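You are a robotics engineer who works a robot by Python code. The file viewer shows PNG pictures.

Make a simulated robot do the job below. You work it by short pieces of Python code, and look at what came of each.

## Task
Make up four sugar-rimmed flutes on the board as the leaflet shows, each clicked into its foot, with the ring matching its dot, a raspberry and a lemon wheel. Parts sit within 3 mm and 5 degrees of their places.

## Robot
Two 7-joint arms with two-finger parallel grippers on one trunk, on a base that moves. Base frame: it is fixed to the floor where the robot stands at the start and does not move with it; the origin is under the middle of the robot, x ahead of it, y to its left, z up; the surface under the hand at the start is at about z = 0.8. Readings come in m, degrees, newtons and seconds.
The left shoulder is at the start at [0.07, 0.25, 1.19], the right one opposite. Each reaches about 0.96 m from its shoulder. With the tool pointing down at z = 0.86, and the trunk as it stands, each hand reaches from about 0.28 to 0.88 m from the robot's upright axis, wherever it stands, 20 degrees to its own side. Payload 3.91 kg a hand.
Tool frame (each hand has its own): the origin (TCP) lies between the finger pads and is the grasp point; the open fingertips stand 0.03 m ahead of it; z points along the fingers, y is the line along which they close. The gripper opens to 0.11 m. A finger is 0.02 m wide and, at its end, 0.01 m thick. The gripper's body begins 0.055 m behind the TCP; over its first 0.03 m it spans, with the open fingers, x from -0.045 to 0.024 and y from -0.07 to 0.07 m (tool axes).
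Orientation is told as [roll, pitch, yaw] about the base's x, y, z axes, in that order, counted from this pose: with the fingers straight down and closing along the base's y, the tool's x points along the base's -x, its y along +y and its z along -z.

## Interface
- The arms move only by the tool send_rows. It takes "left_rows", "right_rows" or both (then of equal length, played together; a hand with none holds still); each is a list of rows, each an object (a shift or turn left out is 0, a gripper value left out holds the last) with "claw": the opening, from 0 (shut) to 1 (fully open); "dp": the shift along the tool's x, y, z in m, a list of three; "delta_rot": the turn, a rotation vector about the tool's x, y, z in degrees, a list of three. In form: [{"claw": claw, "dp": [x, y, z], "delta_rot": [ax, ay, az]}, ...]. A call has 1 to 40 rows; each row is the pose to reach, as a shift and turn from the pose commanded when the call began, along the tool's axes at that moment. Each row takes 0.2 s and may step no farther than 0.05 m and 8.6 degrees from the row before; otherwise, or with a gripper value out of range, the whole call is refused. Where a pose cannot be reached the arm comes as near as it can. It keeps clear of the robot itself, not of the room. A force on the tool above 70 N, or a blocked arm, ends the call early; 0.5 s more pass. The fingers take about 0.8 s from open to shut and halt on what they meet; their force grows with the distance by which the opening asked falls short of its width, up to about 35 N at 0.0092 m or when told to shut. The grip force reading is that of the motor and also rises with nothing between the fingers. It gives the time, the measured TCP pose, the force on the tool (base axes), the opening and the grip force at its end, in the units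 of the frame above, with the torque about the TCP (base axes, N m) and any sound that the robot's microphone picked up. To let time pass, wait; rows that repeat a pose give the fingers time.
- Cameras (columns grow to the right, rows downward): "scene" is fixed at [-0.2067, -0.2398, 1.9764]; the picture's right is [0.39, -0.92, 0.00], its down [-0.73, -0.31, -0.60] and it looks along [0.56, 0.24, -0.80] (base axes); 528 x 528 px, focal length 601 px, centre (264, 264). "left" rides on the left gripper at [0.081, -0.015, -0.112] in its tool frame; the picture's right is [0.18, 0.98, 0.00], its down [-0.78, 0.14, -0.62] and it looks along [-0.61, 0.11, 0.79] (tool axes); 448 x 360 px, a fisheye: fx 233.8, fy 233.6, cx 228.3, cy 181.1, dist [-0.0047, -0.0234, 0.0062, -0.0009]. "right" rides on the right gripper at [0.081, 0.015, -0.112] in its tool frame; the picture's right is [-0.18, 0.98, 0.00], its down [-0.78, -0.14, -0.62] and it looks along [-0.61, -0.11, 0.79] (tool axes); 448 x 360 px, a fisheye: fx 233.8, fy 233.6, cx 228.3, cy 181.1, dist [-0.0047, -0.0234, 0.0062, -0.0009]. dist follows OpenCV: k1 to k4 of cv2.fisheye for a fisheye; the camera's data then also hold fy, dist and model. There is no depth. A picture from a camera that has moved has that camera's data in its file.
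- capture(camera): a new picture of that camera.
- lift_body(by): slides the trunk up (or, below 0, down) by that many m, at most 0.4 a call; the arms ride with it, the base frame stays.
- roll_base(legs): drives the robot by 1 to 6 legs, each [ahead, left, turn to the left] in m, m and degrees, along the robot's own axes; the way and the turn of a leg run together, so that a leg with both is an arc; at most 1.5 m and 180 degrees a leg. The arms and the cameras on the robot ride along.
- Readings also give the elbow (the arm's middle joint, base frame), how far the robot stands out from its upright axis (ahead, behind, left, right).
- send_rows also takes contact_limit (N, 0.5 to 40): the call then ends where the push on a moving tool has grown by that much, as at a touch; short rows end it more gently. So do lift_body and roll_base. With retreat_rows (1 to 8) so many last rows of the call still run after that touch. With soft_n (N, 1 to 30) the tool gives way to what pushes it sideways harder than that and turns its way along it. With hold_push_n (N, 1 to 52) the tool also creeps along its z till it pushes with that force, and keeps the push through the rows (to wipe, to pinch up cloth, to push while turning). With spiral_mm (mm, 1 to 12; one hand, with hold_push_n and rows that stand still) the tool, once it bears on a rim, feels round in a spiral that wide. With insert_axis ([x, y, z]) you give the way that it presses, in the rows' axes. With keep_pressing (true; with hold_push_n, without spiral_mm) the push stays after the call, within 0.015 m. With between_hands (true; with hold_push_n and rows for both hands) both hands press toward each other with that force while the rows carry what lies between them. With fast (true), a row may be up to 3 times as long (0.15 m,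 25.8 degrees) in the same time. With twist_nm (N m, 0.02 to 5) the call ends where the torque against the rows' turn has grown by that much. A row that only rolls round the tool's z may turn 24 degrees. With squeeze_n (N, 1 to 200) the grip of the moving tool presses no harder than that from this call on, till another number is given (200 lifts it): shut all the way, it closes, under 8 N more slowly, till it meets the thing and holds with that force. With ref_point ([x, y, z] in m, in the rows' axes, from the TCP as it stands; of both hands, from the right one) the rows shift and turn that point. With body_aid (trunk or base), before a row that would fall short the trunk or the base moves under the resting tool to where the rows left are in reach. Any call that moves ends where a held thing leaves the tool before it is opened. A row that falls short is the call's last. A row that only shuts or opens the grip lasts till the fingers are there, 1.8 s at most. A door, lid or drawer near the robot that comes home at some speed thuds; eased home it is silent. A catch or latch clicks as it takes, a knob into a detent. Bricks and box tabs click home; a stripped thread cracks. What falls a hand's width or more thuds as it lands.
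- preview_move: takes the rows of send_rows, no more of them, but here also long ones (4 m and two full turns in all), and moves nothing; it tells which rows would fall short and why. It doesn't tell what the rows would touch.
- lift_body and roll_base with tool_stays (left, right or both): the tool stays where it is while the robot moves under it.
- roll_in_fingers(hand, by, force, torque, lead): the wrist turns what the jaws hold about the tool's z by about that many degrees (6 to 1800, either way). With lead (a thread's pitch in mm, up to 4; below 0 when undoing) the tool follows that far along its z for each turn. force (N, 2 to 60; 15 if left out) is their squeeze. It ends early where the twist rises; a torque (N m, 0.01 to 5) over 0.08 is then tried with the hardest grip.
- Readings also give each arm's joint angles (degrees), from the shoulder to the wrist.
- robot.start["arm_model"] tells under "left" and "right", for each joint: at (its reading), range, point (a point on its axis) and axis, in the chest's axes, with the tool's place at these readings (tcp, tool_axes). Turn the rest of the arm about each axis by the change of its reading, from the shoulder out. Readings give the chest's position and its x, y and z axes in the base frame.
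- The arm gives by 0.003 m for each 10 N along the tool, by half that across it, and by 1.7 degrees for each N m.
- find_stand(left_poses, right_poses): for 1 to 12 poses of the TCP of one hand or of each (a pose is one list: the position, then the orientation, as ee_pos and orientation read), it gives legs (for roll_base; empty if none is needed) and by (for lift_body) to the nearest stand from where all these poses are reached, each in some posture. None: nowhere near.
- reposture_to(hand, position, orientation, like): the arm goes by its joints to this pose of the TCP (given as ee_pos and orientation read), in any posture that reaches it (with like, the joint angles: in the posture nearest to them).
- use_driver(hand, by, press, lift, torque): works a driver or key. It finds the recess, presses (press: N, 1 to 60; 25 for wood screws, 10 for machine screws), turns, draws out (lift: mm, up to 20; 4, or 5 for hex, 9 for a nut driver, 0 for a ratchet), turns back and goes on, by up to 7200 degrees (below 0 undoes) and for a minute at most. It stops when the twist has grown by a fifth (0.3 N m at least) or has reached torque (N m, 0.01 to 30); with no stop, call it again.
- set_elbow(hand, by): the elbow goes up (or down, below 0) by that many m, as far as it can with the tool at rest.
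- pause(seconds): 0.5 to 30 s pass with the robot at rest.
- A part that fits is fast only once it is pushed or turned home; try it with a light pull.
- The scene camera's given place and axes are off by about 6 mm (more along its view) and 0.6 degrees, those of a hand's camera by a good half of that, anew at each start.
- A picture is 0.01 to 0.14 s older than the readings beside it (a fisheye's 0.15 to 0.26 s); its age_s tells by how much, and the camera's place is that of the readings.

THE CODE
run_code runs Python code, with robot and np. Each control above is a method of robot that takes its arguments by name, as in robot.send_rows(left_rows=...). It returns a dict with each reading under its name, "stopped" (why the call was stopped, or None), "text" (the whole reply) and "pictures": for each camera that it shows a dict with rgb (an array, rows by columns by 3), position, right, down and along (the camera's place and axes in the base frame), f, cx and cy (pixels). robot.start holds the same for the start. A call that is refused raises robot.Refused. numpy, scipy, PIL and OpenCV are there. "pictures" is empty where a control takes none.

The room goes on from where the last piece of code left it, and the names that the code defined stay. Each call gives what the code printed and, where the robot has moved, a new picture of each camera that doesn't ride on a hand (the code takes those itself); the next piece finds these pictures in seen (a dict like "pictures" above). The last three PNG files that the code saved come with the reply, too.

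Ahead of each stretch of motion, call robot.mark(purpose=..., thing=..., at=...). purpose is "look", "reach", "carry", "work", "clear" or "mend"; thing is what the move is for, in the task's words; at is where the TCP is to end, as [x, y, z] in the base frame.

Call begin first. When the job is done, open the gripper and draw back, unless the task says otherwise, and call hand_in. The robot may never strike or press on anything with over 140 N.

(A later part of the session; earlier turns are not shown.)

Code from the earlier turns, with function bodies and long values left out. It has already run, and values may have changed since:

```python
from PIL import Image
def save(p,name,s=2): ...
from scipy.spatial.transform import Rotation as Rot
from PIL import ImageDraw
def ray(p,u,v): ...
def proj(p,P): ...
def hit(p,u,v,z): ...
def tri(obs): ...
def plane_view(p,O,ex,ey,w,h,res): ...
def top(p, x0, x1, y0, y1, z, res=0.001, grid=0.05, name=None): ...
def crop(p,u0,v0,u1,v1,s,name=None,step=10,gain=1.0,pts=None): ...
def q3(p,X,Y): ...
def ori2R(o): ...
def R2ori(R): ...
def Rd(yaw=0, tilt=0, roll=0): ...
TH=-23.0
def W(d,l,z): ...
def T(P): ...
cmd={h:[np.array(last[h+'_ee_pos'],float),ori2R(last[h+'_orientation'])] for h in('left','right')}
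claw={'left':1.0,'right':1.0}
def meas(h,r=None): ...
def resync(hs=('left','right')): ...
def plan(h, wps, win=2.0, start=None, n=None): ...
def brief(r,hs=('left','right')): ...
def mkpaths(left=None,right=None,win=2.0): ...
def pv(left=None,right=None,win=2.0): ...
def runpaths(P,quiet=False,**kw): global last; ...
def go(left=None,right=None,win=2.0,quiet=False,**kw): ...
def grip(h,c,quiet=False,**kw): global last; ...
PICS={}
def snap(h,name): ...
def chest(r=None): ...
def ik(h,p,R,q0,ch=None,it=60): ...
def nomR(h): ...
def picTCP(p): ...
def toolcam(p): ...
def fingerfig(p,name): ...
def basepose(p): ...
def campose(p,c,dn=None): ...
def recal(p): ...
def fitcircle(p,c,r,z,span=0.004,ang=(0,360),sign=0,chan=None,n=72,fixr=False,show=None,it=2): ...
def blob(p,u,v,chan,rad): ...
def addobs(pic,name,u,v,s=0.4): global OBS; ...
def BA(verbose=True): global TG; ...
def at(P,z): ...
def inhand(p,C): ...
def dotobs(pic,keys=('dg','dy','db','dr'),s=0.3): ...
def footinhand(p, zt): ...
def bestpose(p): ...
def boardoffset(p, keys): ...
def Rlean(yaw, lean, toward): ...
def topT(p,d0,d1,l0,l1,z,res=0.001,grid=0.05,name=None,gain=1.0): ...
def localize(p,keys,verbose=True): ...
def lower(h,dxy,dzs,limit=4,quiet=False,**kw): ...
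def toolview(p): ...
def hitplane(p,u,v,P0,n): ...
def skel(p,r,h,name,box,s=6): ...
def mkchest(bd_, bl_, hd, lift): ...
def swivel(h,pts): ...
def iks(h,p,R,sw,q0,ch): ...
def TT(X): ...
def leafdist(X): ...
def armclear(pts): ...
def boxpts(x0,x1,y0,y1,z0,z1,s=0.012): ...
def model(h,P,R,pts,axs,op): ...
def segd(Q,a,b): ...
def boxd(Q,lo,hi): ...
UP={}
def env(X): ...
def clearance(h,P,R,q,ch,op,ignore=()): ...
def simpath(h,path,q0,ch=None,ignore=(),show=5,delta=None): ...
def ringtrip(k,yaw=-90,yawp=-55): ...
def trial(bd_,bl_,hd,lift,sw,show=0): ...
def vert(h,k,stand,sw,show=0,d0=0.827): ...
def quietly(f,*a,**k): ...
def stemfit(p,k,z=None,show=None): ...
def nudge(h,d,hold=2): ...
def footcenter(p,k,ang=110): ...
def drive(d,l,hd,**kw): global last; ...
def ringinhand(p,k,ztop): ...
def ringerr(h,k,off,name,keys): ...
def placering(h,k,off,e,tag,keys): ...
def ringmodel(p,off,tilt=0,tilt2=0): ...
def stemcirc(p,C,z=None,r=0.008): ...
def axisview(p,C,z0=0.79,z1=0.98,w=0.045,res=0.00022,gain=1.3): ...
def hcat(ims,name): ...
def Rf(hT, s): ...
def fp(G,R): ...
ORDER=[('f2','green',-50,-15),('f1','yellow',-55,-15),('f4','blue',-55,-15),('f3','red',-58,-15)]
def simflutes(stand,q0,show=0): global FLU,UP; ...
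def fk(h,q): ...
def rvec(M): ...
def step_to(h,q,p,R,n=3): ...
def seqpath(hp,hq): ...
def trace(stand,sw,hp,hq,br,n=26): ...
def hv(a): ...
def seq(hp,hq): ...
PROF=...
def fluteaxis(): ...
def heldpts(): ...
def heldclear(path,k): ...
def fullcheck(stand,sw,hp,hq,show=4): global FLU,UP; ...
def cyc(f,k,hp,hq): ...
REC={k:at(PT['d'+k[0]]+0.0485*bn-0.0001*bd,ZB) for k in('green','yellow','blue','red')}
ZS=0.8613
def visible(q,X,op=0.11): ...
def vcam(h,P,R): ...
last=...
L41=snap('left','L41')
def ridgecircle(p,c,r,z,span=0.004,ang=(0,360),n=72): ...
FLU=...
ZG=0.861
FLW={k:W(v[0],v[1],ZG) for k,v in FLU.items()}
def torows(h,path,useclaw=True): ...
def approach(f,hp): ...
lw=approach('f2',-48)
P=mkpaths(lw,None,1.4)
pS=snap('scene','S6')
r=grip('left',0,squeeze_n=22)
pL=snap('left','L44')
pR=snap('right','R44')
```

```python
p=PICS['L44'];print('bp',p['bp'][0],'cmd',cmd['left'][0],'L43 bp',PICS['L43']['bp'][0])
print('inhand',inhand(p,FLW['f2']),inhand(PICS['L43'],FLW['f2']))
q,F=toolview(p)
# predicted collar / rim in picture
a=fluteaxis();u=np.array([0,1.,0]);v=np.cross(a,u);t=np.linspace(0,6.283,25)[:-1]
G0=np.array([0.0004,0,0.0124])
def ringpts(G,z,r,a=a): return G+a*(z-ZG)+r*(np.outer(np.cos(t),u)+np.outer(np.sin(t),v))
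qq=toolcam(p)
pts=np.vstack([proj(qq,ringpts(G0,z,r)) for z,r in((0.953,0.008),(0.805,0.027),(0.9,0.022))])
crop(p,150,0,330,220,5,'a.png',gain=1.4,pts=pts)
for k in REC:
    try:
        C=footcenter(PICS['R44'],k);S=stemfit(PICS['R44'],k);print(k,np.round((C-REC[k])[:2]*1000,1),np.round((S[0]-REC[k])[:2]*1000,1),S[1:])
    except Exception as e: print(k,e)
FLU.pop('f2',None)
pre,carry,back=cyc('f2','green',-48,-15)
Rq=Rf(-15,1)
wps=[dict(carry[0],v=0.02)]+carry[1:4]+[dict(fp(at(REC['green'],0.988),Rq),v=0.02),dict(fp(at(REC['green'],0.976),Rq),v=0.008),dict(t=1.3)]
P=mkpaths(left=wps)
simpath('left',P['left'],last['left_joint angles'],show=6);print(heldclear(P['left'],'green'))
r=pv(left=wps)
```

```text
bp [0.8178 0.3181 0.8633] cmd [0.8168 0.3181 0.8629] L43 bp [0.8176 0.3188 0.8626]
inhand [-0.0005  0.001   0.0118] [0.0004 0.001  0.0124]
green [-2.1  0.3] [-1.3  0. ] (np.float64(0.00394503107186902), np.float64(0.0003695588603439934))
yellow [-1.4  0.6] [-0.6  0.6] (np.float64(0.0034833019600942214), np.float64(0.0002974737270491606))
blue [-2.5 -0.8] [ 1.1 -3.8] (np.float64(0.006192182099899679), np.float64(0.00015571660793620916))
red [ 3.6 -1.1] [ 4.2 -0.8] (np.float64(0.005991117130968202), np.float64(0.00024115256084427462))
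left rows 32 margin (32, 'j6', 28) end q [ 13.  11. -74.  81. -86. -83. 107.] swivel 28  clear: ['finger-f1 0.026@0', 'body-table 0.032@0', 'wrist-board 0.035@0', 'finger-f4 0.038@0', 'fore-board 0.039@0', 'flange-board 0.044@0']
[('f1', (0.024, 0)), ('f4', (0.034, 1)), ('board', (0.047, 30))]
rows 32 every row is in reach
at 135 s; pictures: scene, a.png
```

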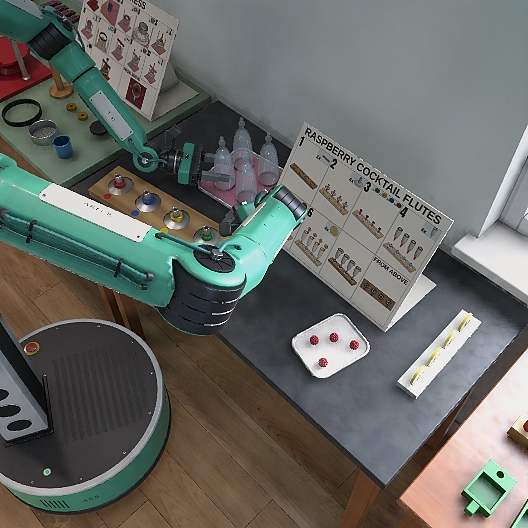

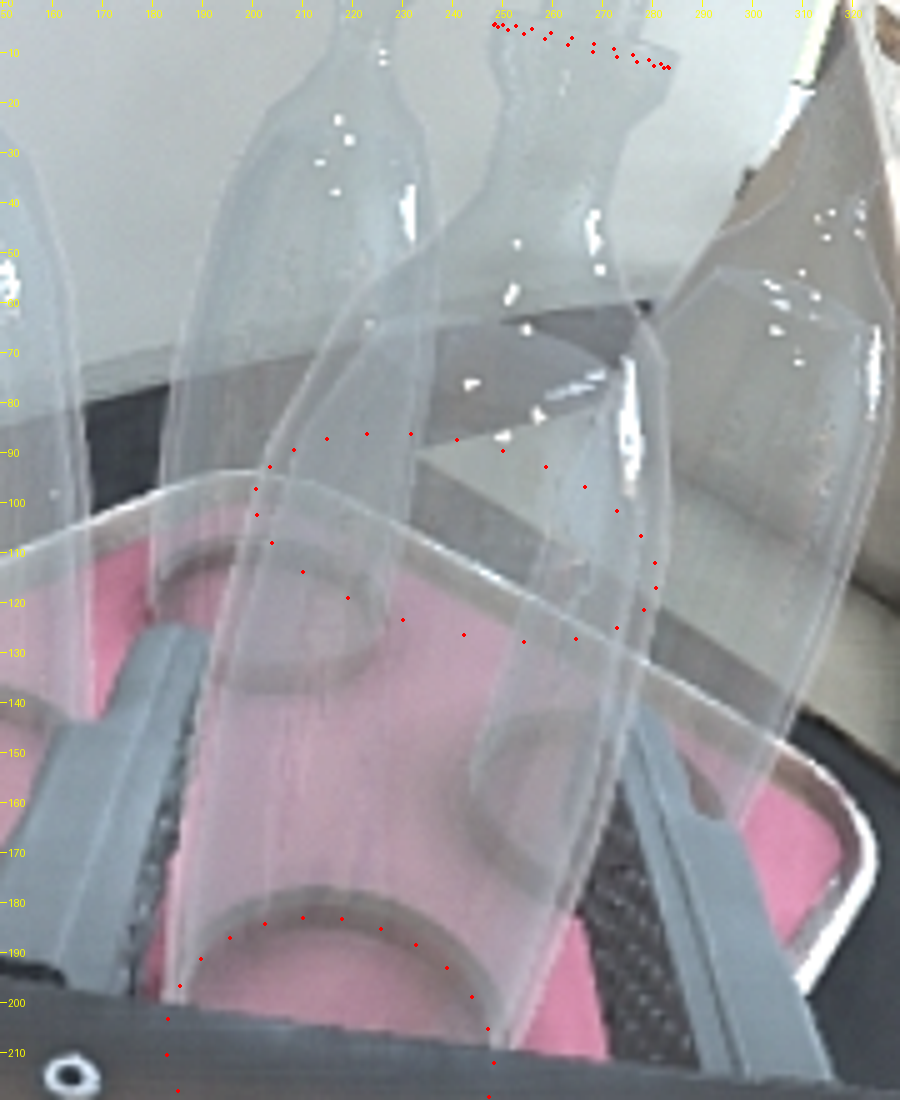

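```python
robot.mark(purpose='carry',thing='flute',at=[float(x) for x in wps[-2]['p']])
r=go(left=wps)
pL=snap('left','L45');pR=snap('right','R45');pS=snap('scene','S7')
save(pL,'a.png');save(pR,'b.png')
c=at(REC['green'],ZS)
ims=[]
for p in(pR,pS):
    uv=proj(p,c);u,v=int(uv[0]),int(uv[1]);ims.append(crop(p,max(u-35,0),max(v-40,0),u+35,v+30,10,gain=1.4,pts=[uv]))
hcat(ims,'c.png')
```

```text
t 142.2 stopped None
left p [0.6129 0.2701 0.9745] T [0.4586 0.4881 0.9745] ori [178.4, -81.1, 143.7] err mm [ 1.6 -0.6  0.4] deg 0.29 
   F [0.8, -0.3, -0.7] tq [0.0, 0.01, 0.02] open 0.052 grip 20.0 q [13.1, 11.8, -74.8, 81.9, -85.2, -83.1, 106.7] elbowT [0.2999 0.8874 1.0645]
  >> left joints allow a turn about the tool's z of: [280.0, -60.0]
  ** left joints allow a turn about the tool's z of [280.0, -60.0]
at 142 s; pictures: scene, a.png, b.png, c.png
```

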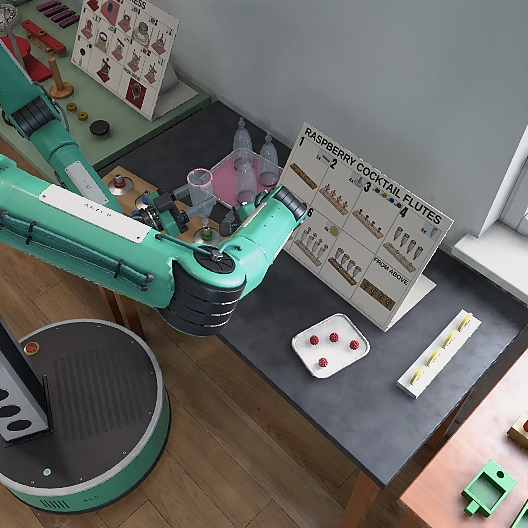

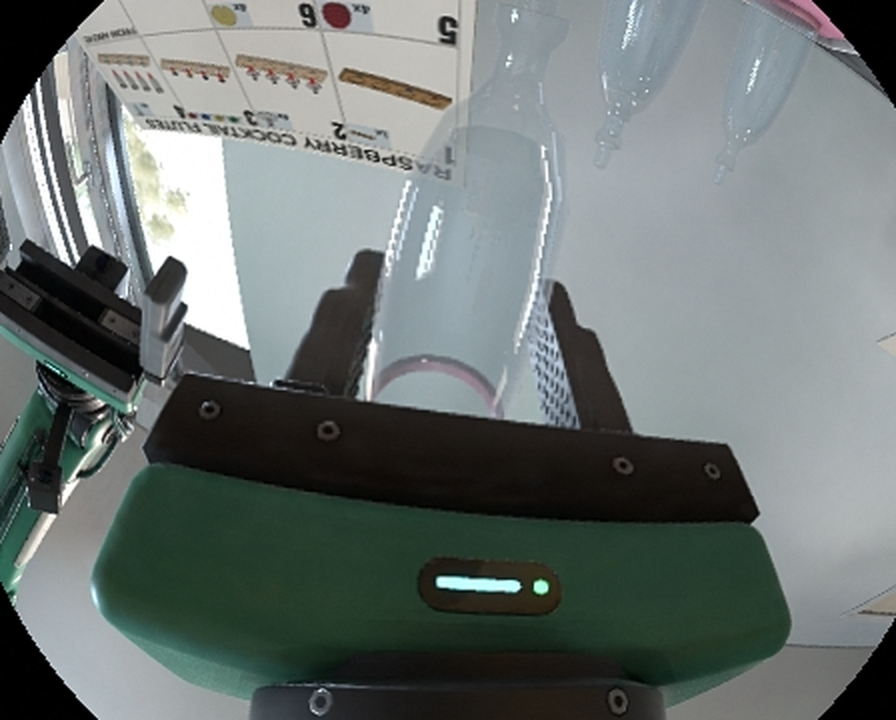

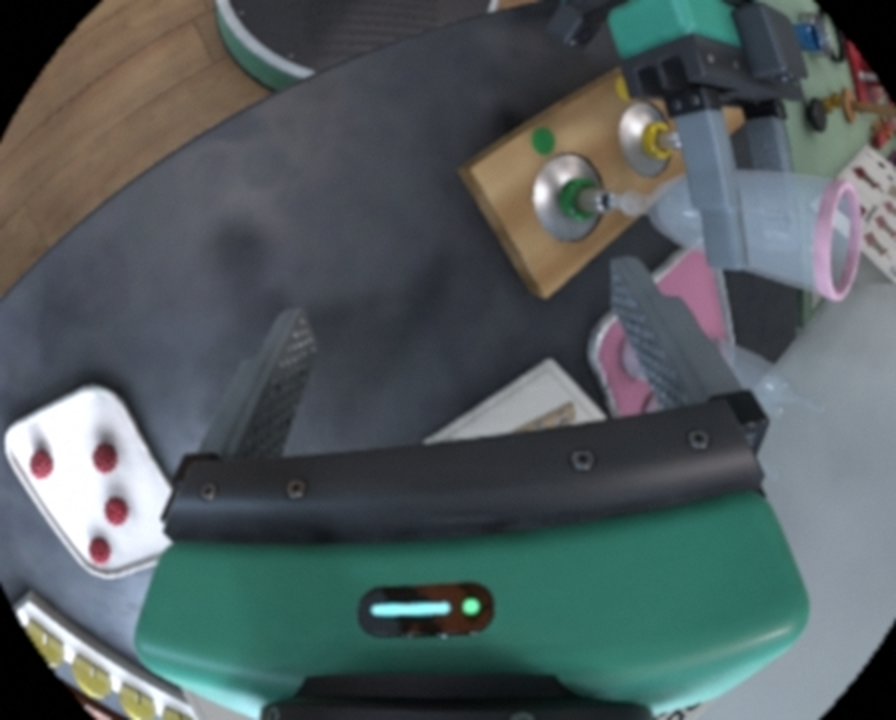

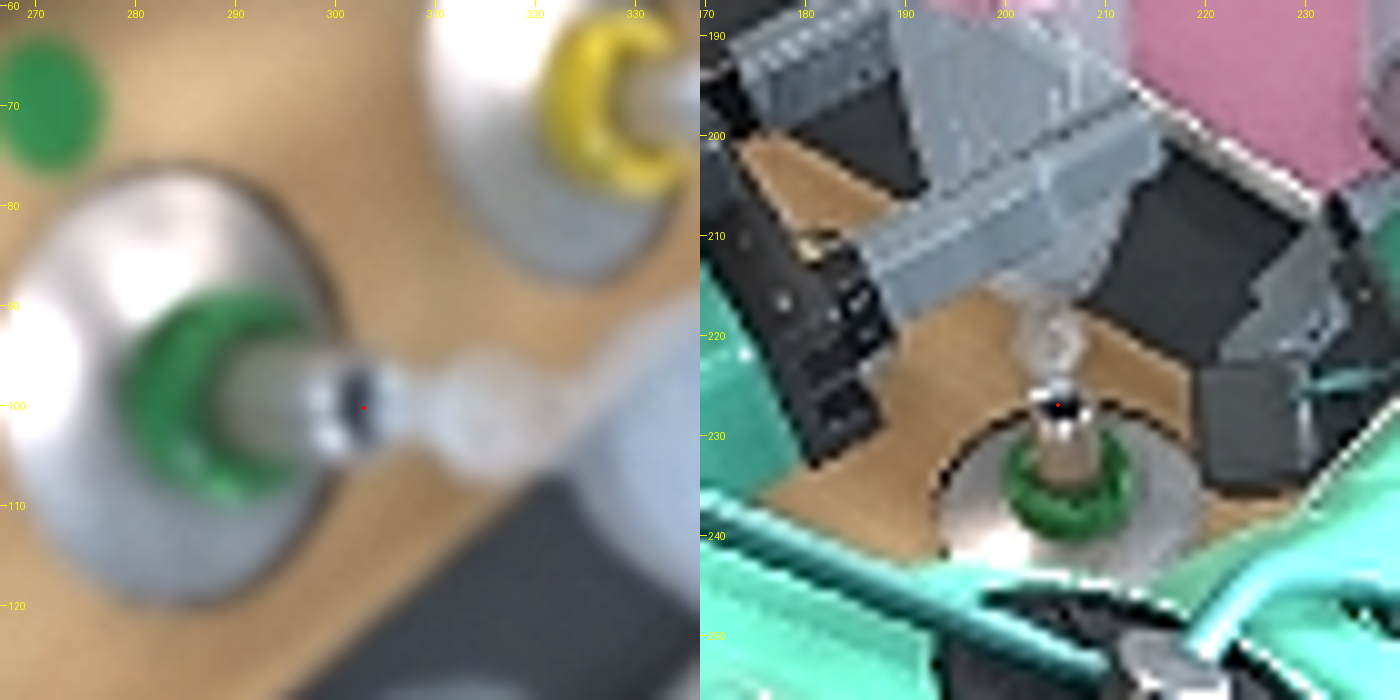

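```python
def axline(p,C,z0=0.82,z1=1.05,w=0.035,res=0.00022,gain=1.4):
    im=axisview(p,C,z0,z1,w,res,gain);d=ImageDraw.Draw(im)
    for y in range(0,im.height,12): d.line([im.width/2,y,im.width/2,y+2],fill=(255,0,0))
    return im
pL,pR,pS=PICS['L45'],PICS['R45'],PICS['S7']
hcat([axline(pR,REC['green']),axline(pS,REC['green']),axline(pR,REC['green'],0.82,0.92,0.02,0.0001),axline(pS,REC['green'],0.82,0.92,0.02,0.0001)],'a.png')
P_,R_=pL['bp'];G0=np.array([0.0,0.0003,0.0121]);a=fluteaxis()
tip=P_+R_@(G0+a*0.109);print('pred tip',tip,np.round((tip-REC['green'])*1000,1),'axis',R_@a)
for p in(pR,pS):
    v=REC['green']-p['position'];print('view heading T',np.degrees(np.arctan2(v[1],v[0]))-TH,'dist',np.linalg.norm(v))
hcat([crop(PICS['L44'],220,0,310,80,8,gain=1.4),crop(pL,220,0,310,80,8,gain=1.4)],'b.png')
```

```text
pred tip [0.6229 0.2633 0.8672] [ 2.3 -0.1 44.9] axis [ 0.0012  0.0045 -1.    ]
view heading T 64.08233334148156 dist 0.35613851442029126
view heading T 54.25246015636112 dist 1.502528667385259
at 142 s; pictures: a.png, b.png
```

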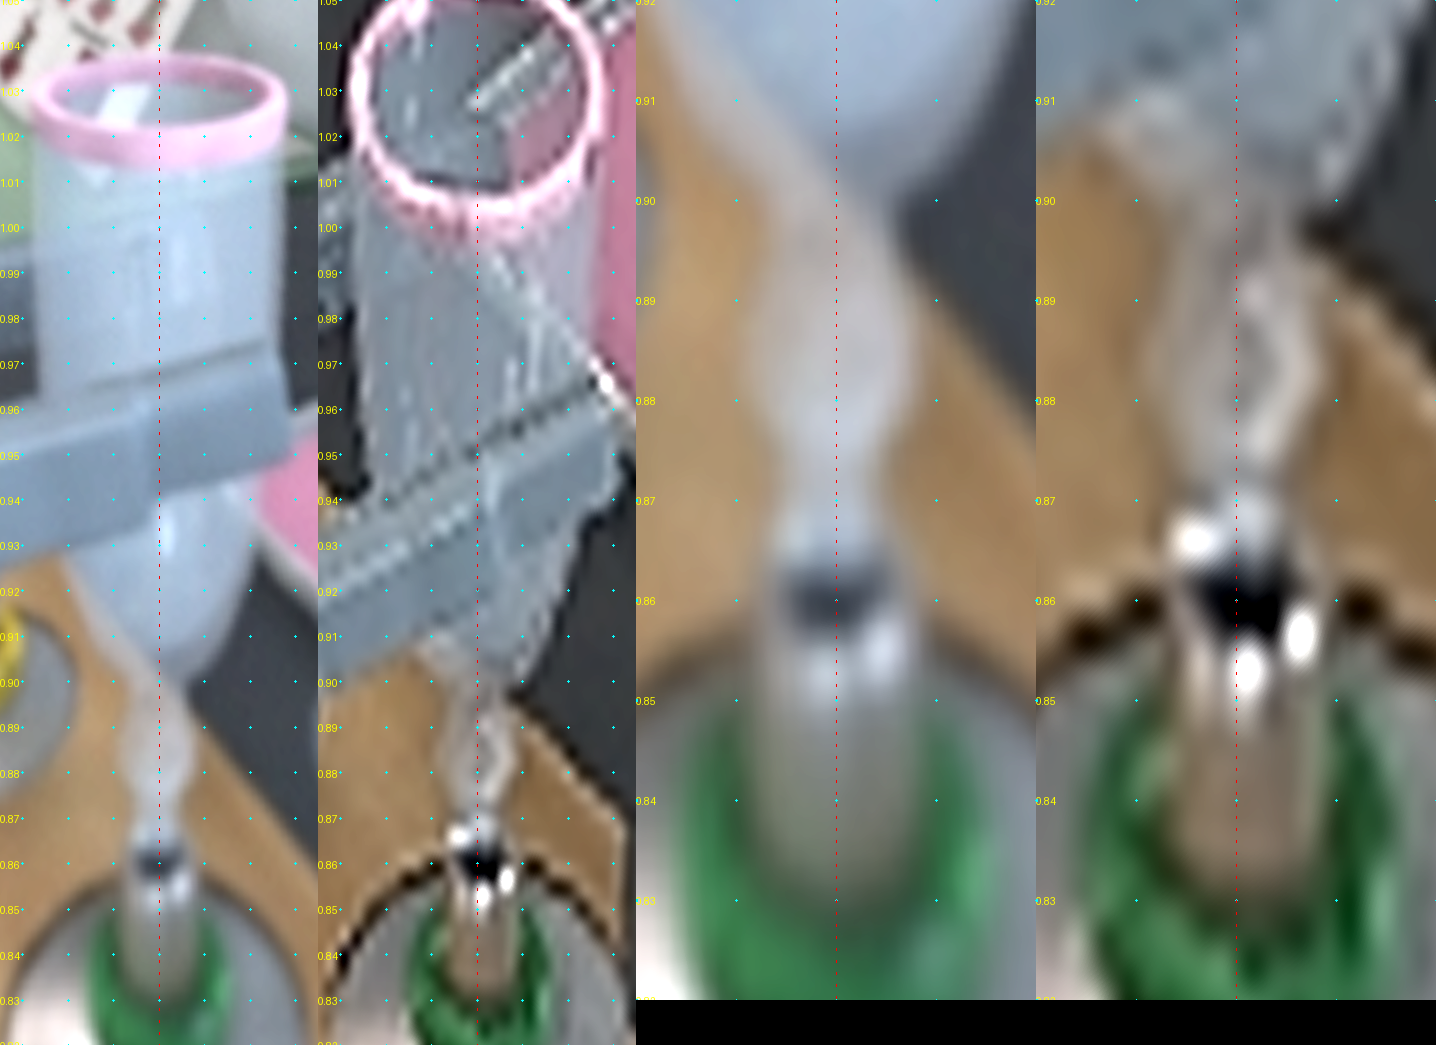

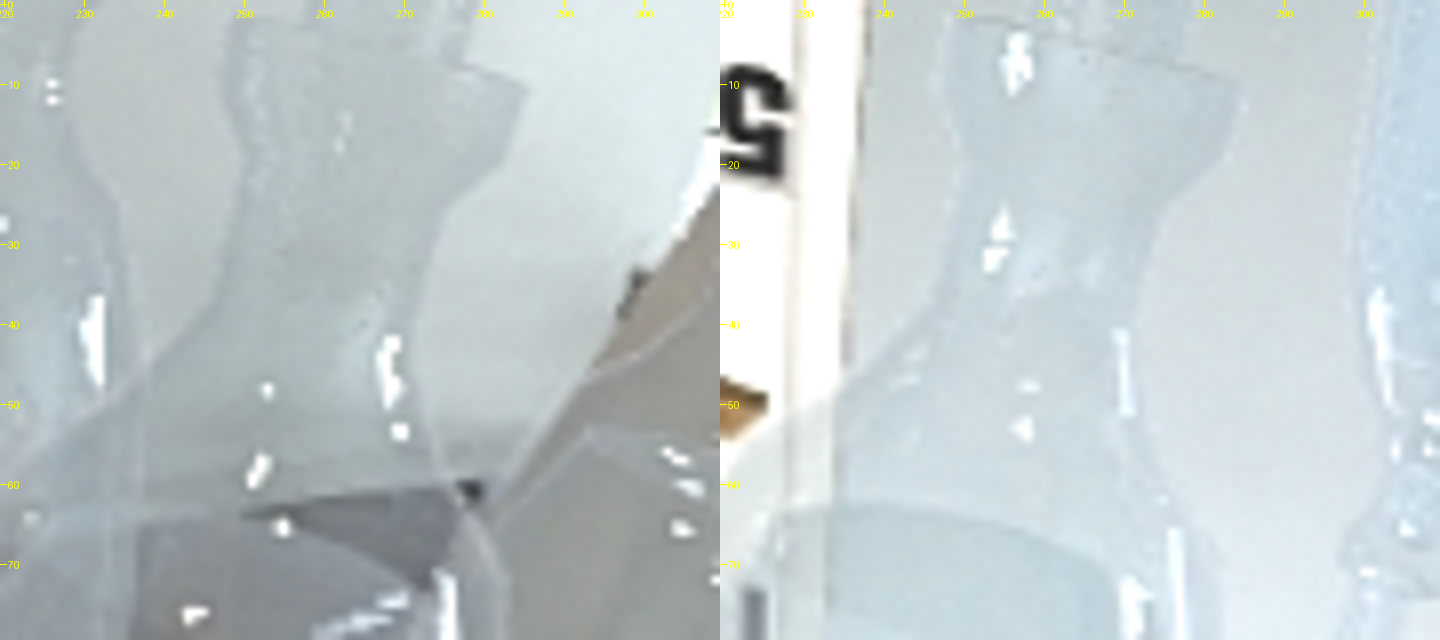

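```python
robot.mark(purpose='work',thing='flute',at=[float(x) for x in cmd['left'][0]+[-0.001,-0.0013,-0.024]])
r=lower('left',(-0.001,-0.0013),[0.001,0.003,0.006,0.009,0.012],limit=5)
if not r['stopped']:
    r=lower('left',(0,0),[0.003,0.006,0.008,0.010,0.012,0.014,0.016],limit=18)
pL=snap('left','L46');pR=snap('right','R46');pS=snap('scene','S8')
hcat([axline(pR,REC['green']),axline(pS,REC['green']),axline(pR,REC['green'],0.82,0.92,0.02,0.0001),axline(pS,REC['green'],0.82,0.92,0.02,0.0001)],'a.png')
hcat([crop(PICS['L45'],170,0,310,215,5,gain=1.2),crop(pL,170,0,310,215,5,gain=1.2)],'b.png')
```

```text
t 143.6 stopped None
left p [0.6109 0.2699 0.9617] T [0.4569 0.4871 0.9617] ori [178.4, -81.0, 143.6] err mm [ 0.6  0.5 -0.4] deg 0.25 
   F [0.6, 0.4, 0.1] tq [0.02, 0.0, -0.01] open 0.052 grip 20.0 q [13.0, 10.9, -75.0, 79.3, -85.8, -83.3, 108.5] elbowT [0.2975 0.8843 1.0626]
  >> left joints allow a turn about the tool's z of: [280.0, -60.0]
  ** left joints allow a turn about the tool's z of [280.0, -60.0]
t 145.6 stopped stopped in row 7 (left hand): the force on the tool changed by as much as was asked; the commanded pose now lies on the row's line, as far along as the tool got
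left p [0.6124 0.2686 0.9561] T [0.4588 0.4865 0.9561] ori [178.9, -80.3, 143.0] err mm [ 2.1 -0.8 10. ] deg 0.73 
   F [0.9, -1.0, 1.4] tq [-0.14, -0.08, 0.07] open 0.0519 grip 20.2 q [13.0, 10.3, -75.0, 77.3, -86.6, -83.4, 110.1] elbowT [0.296  0.8832 1.0611]
  >> left joints allow a turn about the tool's z of: [280.0, -60.0]
  >> heard: snap
  >> stopped in row 7 (left hand): the force on the tool changed by as much as was asked; the commanded pose now lies on the row's line, as far along as the tool got
  ** left joints allow a turn about the tool's z of [280.0, -60.0]
  ** heard snap
  ** stopped in row 7 (left hand) the force on the tool changed by as much as was asked; the commanded pose now lies on the row's line, as far along as the tool got
at 146 s; pictures: scene, a.png, b.png
```

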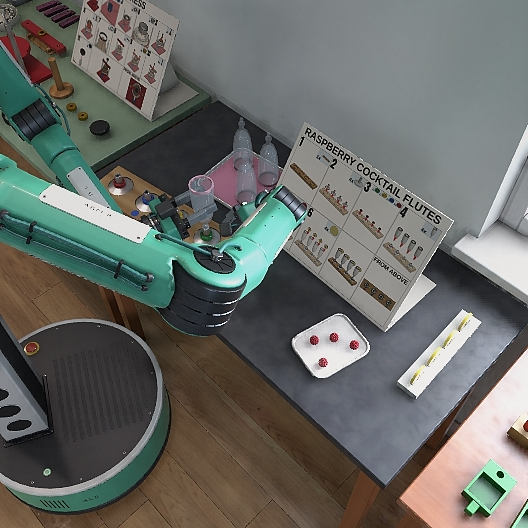

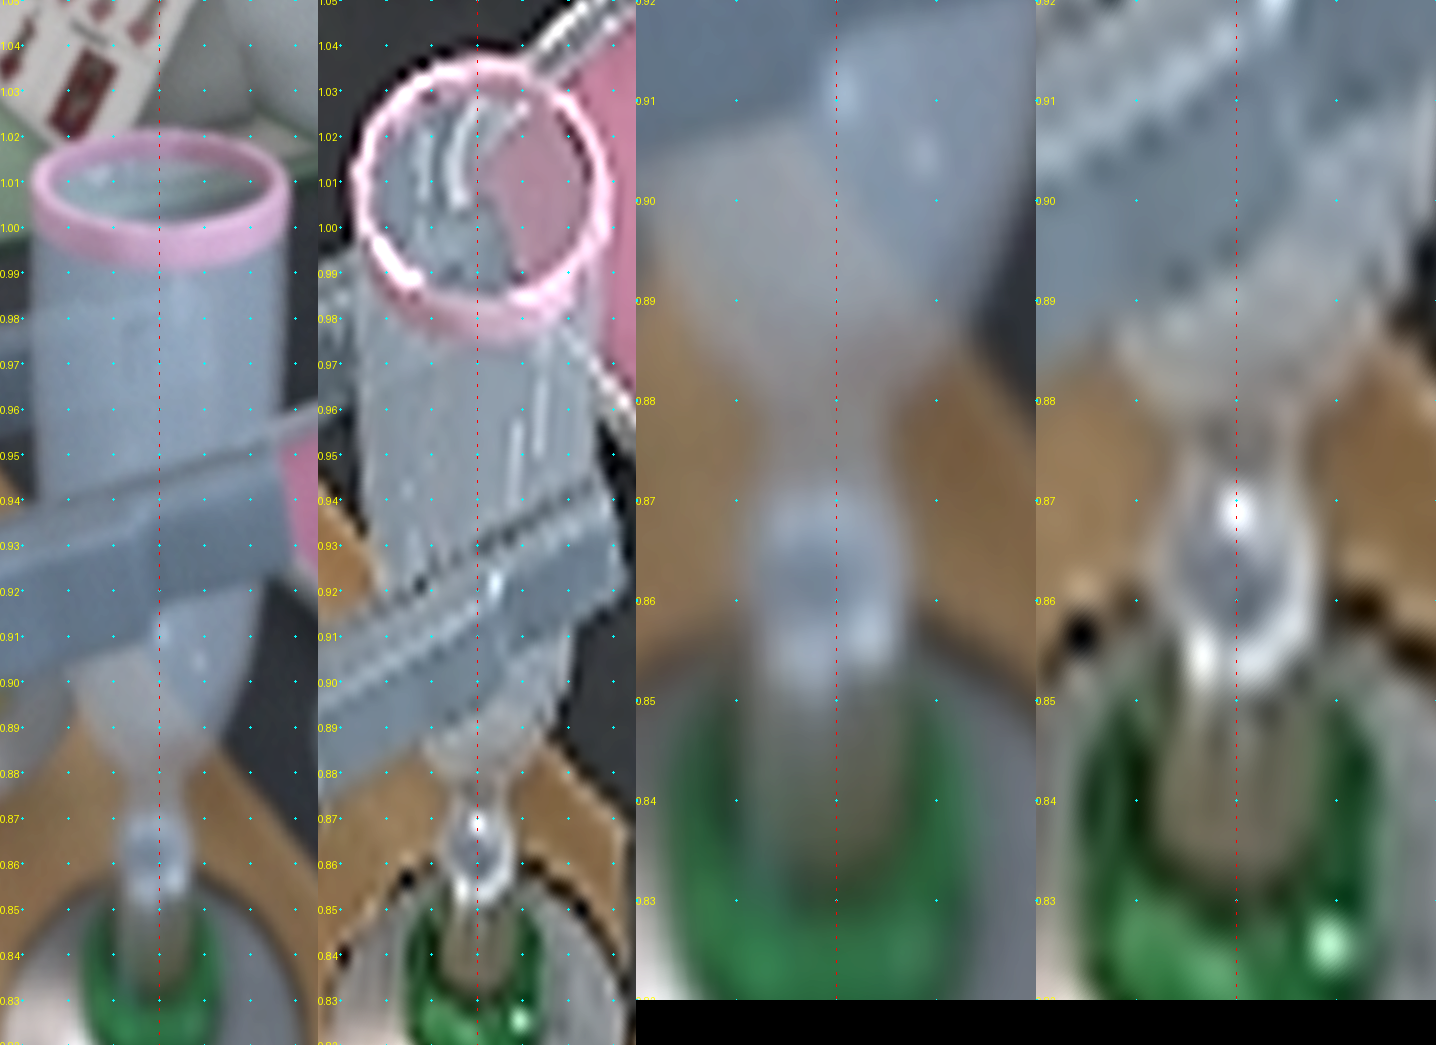

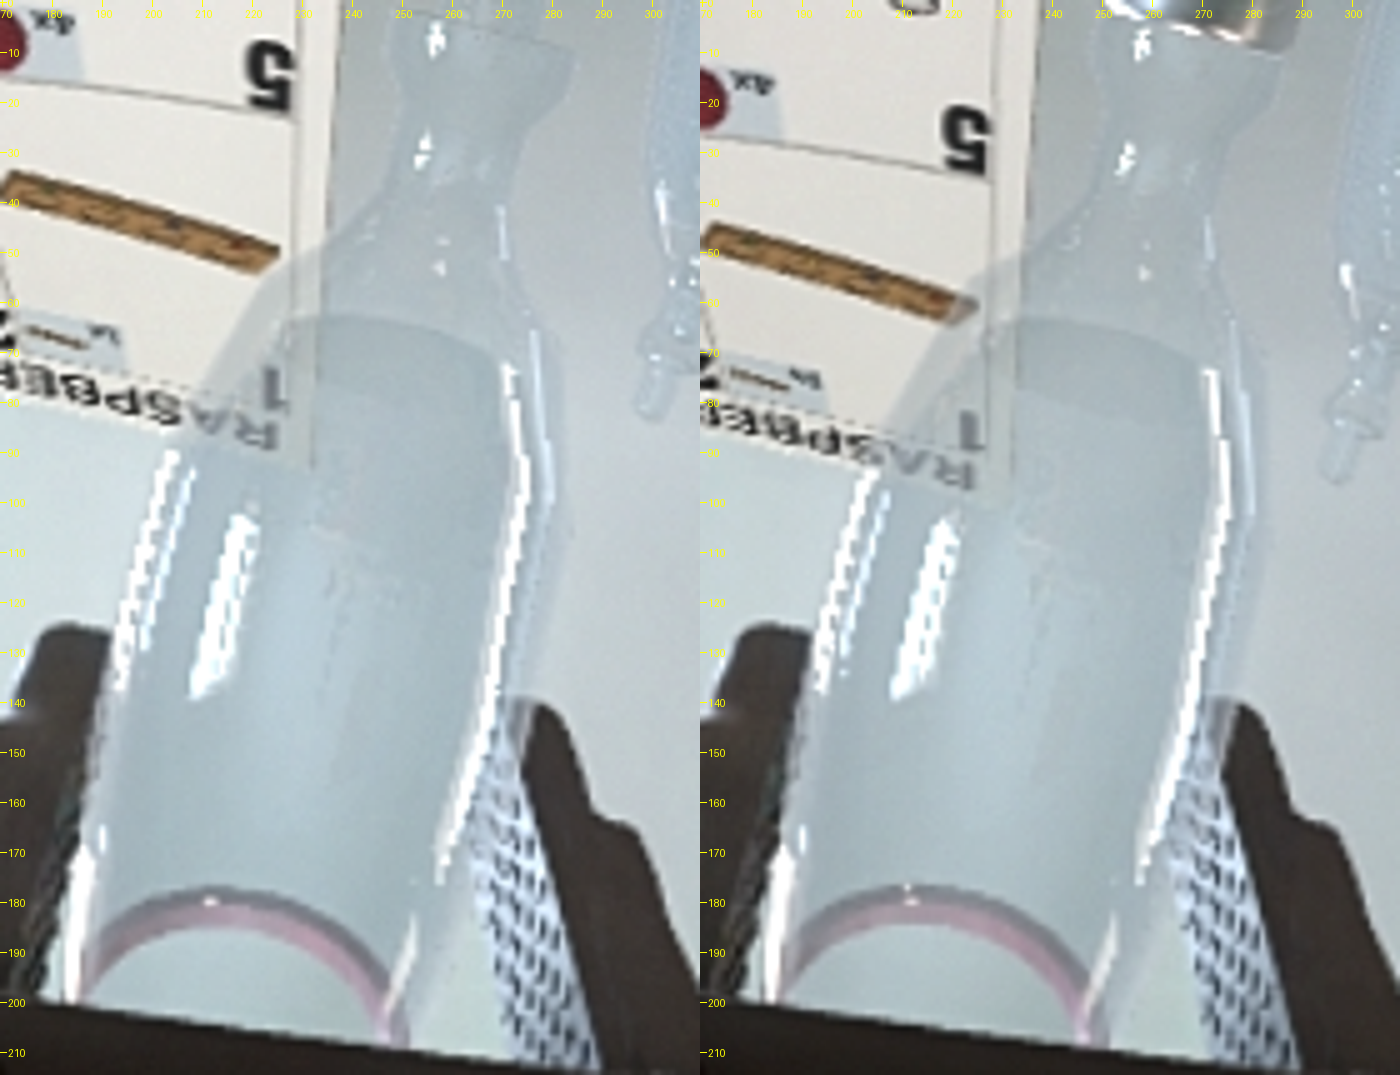

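```python
r=robot.capture(camera='left');print(r['text'][:1500])
pL=snap('left','L47');pR=snap('right','R47');pS=snap('scene','S9')
print(pL['bp'][0],PICS['L46']['bp'][0],PICS['L45']['bp'][0],pL['age_s'] if 'age_s' in pL else None)
hcat([axline(PICS[n],REC['green'],0.79,0.90,0.04,0.00017) for n in('R45','R46','R47')],'a.png')
hcat([crop(PICS[n],235,0,305,50,7,gain=1.1) for n in('L45','L46','L47')],'b.png')
```

```text
taken
[0.6118 0.2685 0.9555] [0.6118 0.2685 0.9555] [0.6132 0.27   0.9743] 0.245
at 146 s; pictures: a.png, b.png
```

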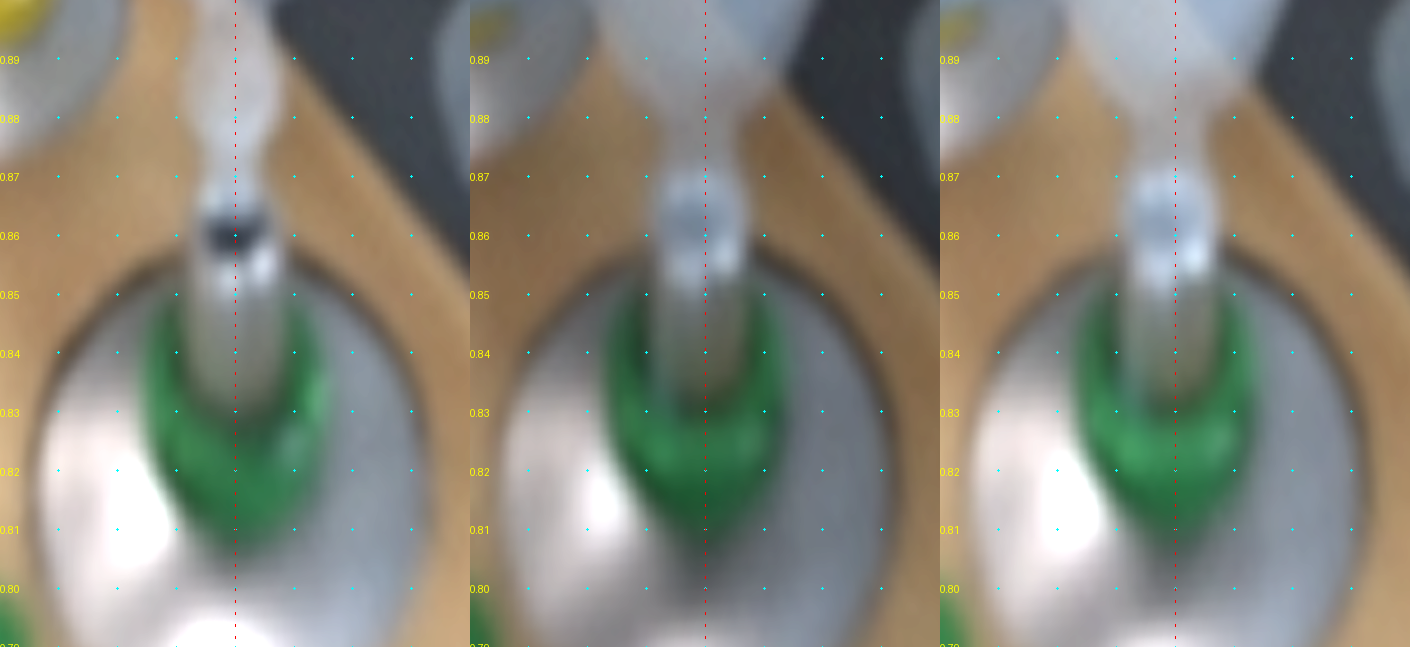

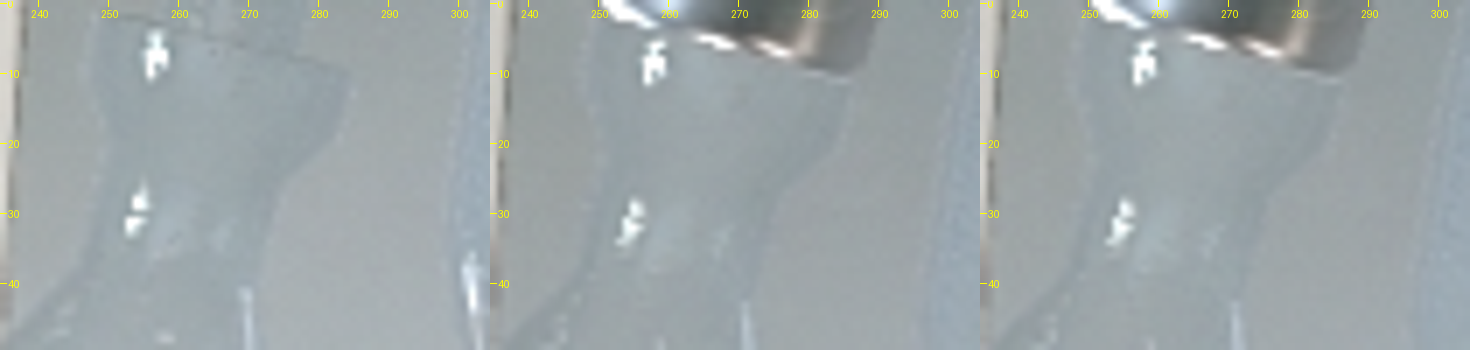

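```python
tgt=np.array([0.6108,0.2686,0.9588])
robot.mark(purpose='work',thing='flute',at=[float(x) for x in tgt])
r=runpaths({'left':[(tgt,Rq,claw['left'])]*3})
pL=snap('left','L48');pR=snap('right','R48')
print(pL['bp'][0])
hcat([axline(PICS[n],REC['green'],0.77,0.90,0.04,0.00017) for n in('R45','R47','R48')],'a.png')
hcat([crop(PICS[n],235,0,305,50,7,gain=1.1) for n in('L45','L47','L48')],'b.png')
```

```text
t 146.4 stopped None
left p [0.6096 0.269  0.957 ] T [0.456  0.4858 0.957 ] ori [179.5, -81.5, 142.6] err mm [-1.2  0.4 -1.8] deg 0.52 
   F [0.5, -1.1, -1.5] tq [-0.15, -0.09, -0.04] open 0.0519 grip 19.8 q [12.7, 10.5, -74.7, 78.5, -85.7, -83.0, 109.1] elbowT [0.2966 0.8806 1.061 ]
  >> left joints allow a turn about the tool's z of: [280.0, -60.0]
  ** left_mean force [0.62, -1.07, -1.15]
  ** right_mean force [0.18, 0.35, -0.13]
  ** left joints allow a turn about the tool's z of [280.0, -60.0]
[0.6103 0.2691 0.9565]
at 146 s; pictures: scene, a.png, b.png
```

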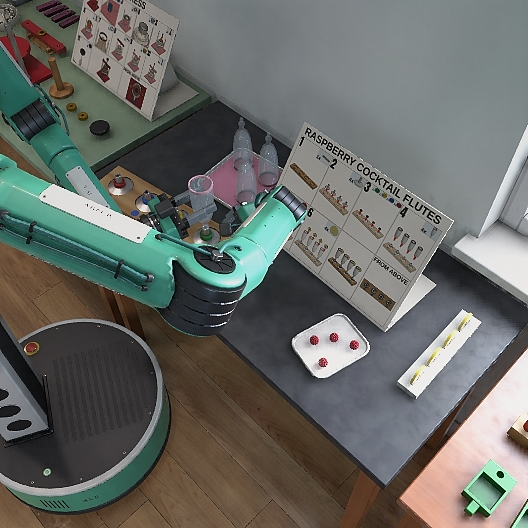

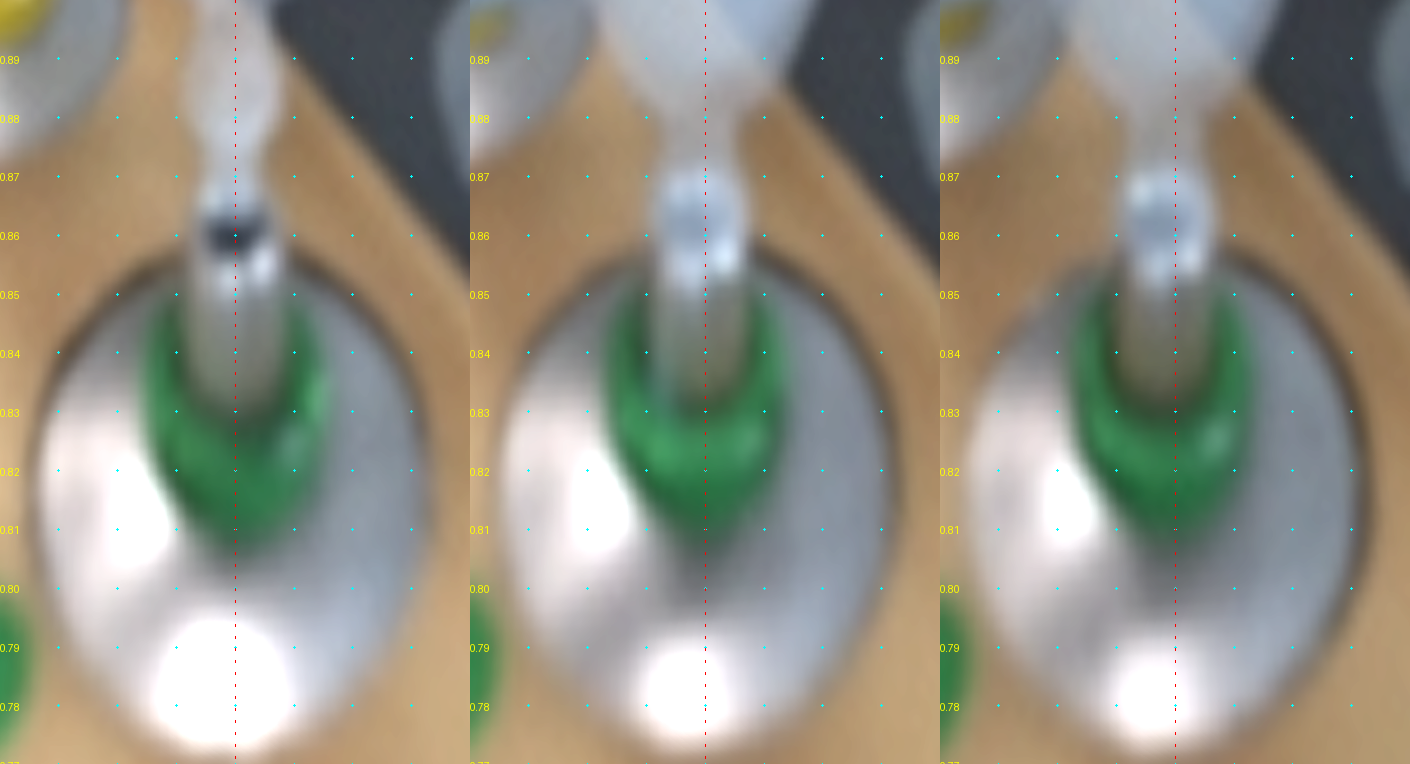

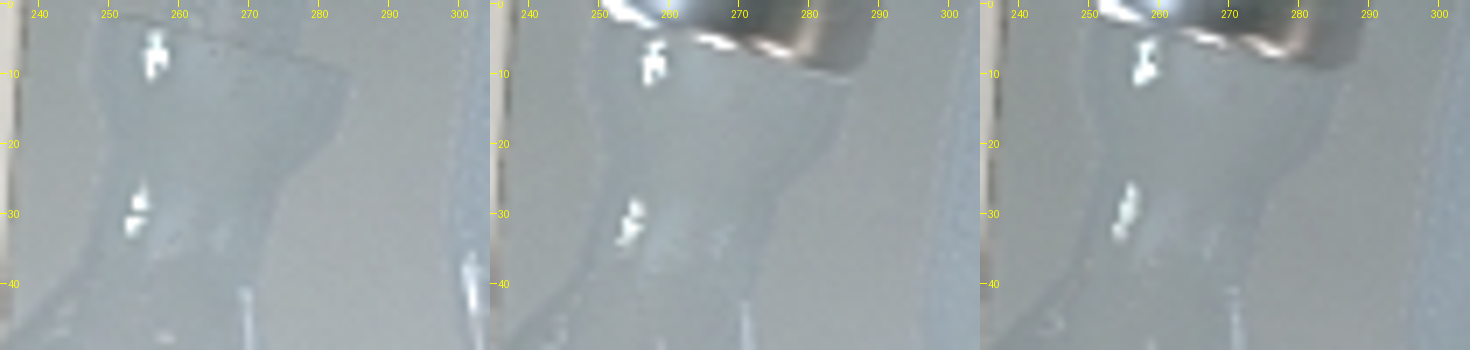

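```python
tgt=np.array([0.6117,0.2676,0.9605])
r=runpaths({'left':[(tgt,Rq,claw['left'])]*3})
pL=snap('left','L49');pR=snap('right','R49')
print(pL['bp'][0])
hcat([axline(PICS[n],REC['green'],0.77,0.90,0.04,0.00017) for n in('R47','R48','R49')],'a.png')
hcat([crop(PICS[n],235,0,305,50,7,gain=1.1) for n in('L47','L48','L49')],'b.png')
```

```text
t 147.0 stopped None
left p [0.6101 0.2699 0.9582] T [0.4561 0.4868 0.9582] ori [179.1, -81.9, 142.9] err mm [-1.6  2.3 -2.3] deg 0.91 
   F [0.4, 0.1, -1.4] tq [0.03, 0.0, 0.0] open 0.0519 grip 20.1 q [12.7, 10.5, -74.6, 78.8, -85.4, -82.8, 108.7] elbowT [0.2957 0.8896 1.0598]
  >> left joints allow a turn about the tool's z of: [280.0, -60.0]
  ** left_mean force [0.44, -0.01, -1.21]
  ** right_mean force [0.09, 0.05, -0.07]
  ** left joints allow a turn about the tool's z of [280.0, -60.0]
[0.6102 0.2695 0.9577]
at 147 s; pictures: scene, a.png, b.png
```

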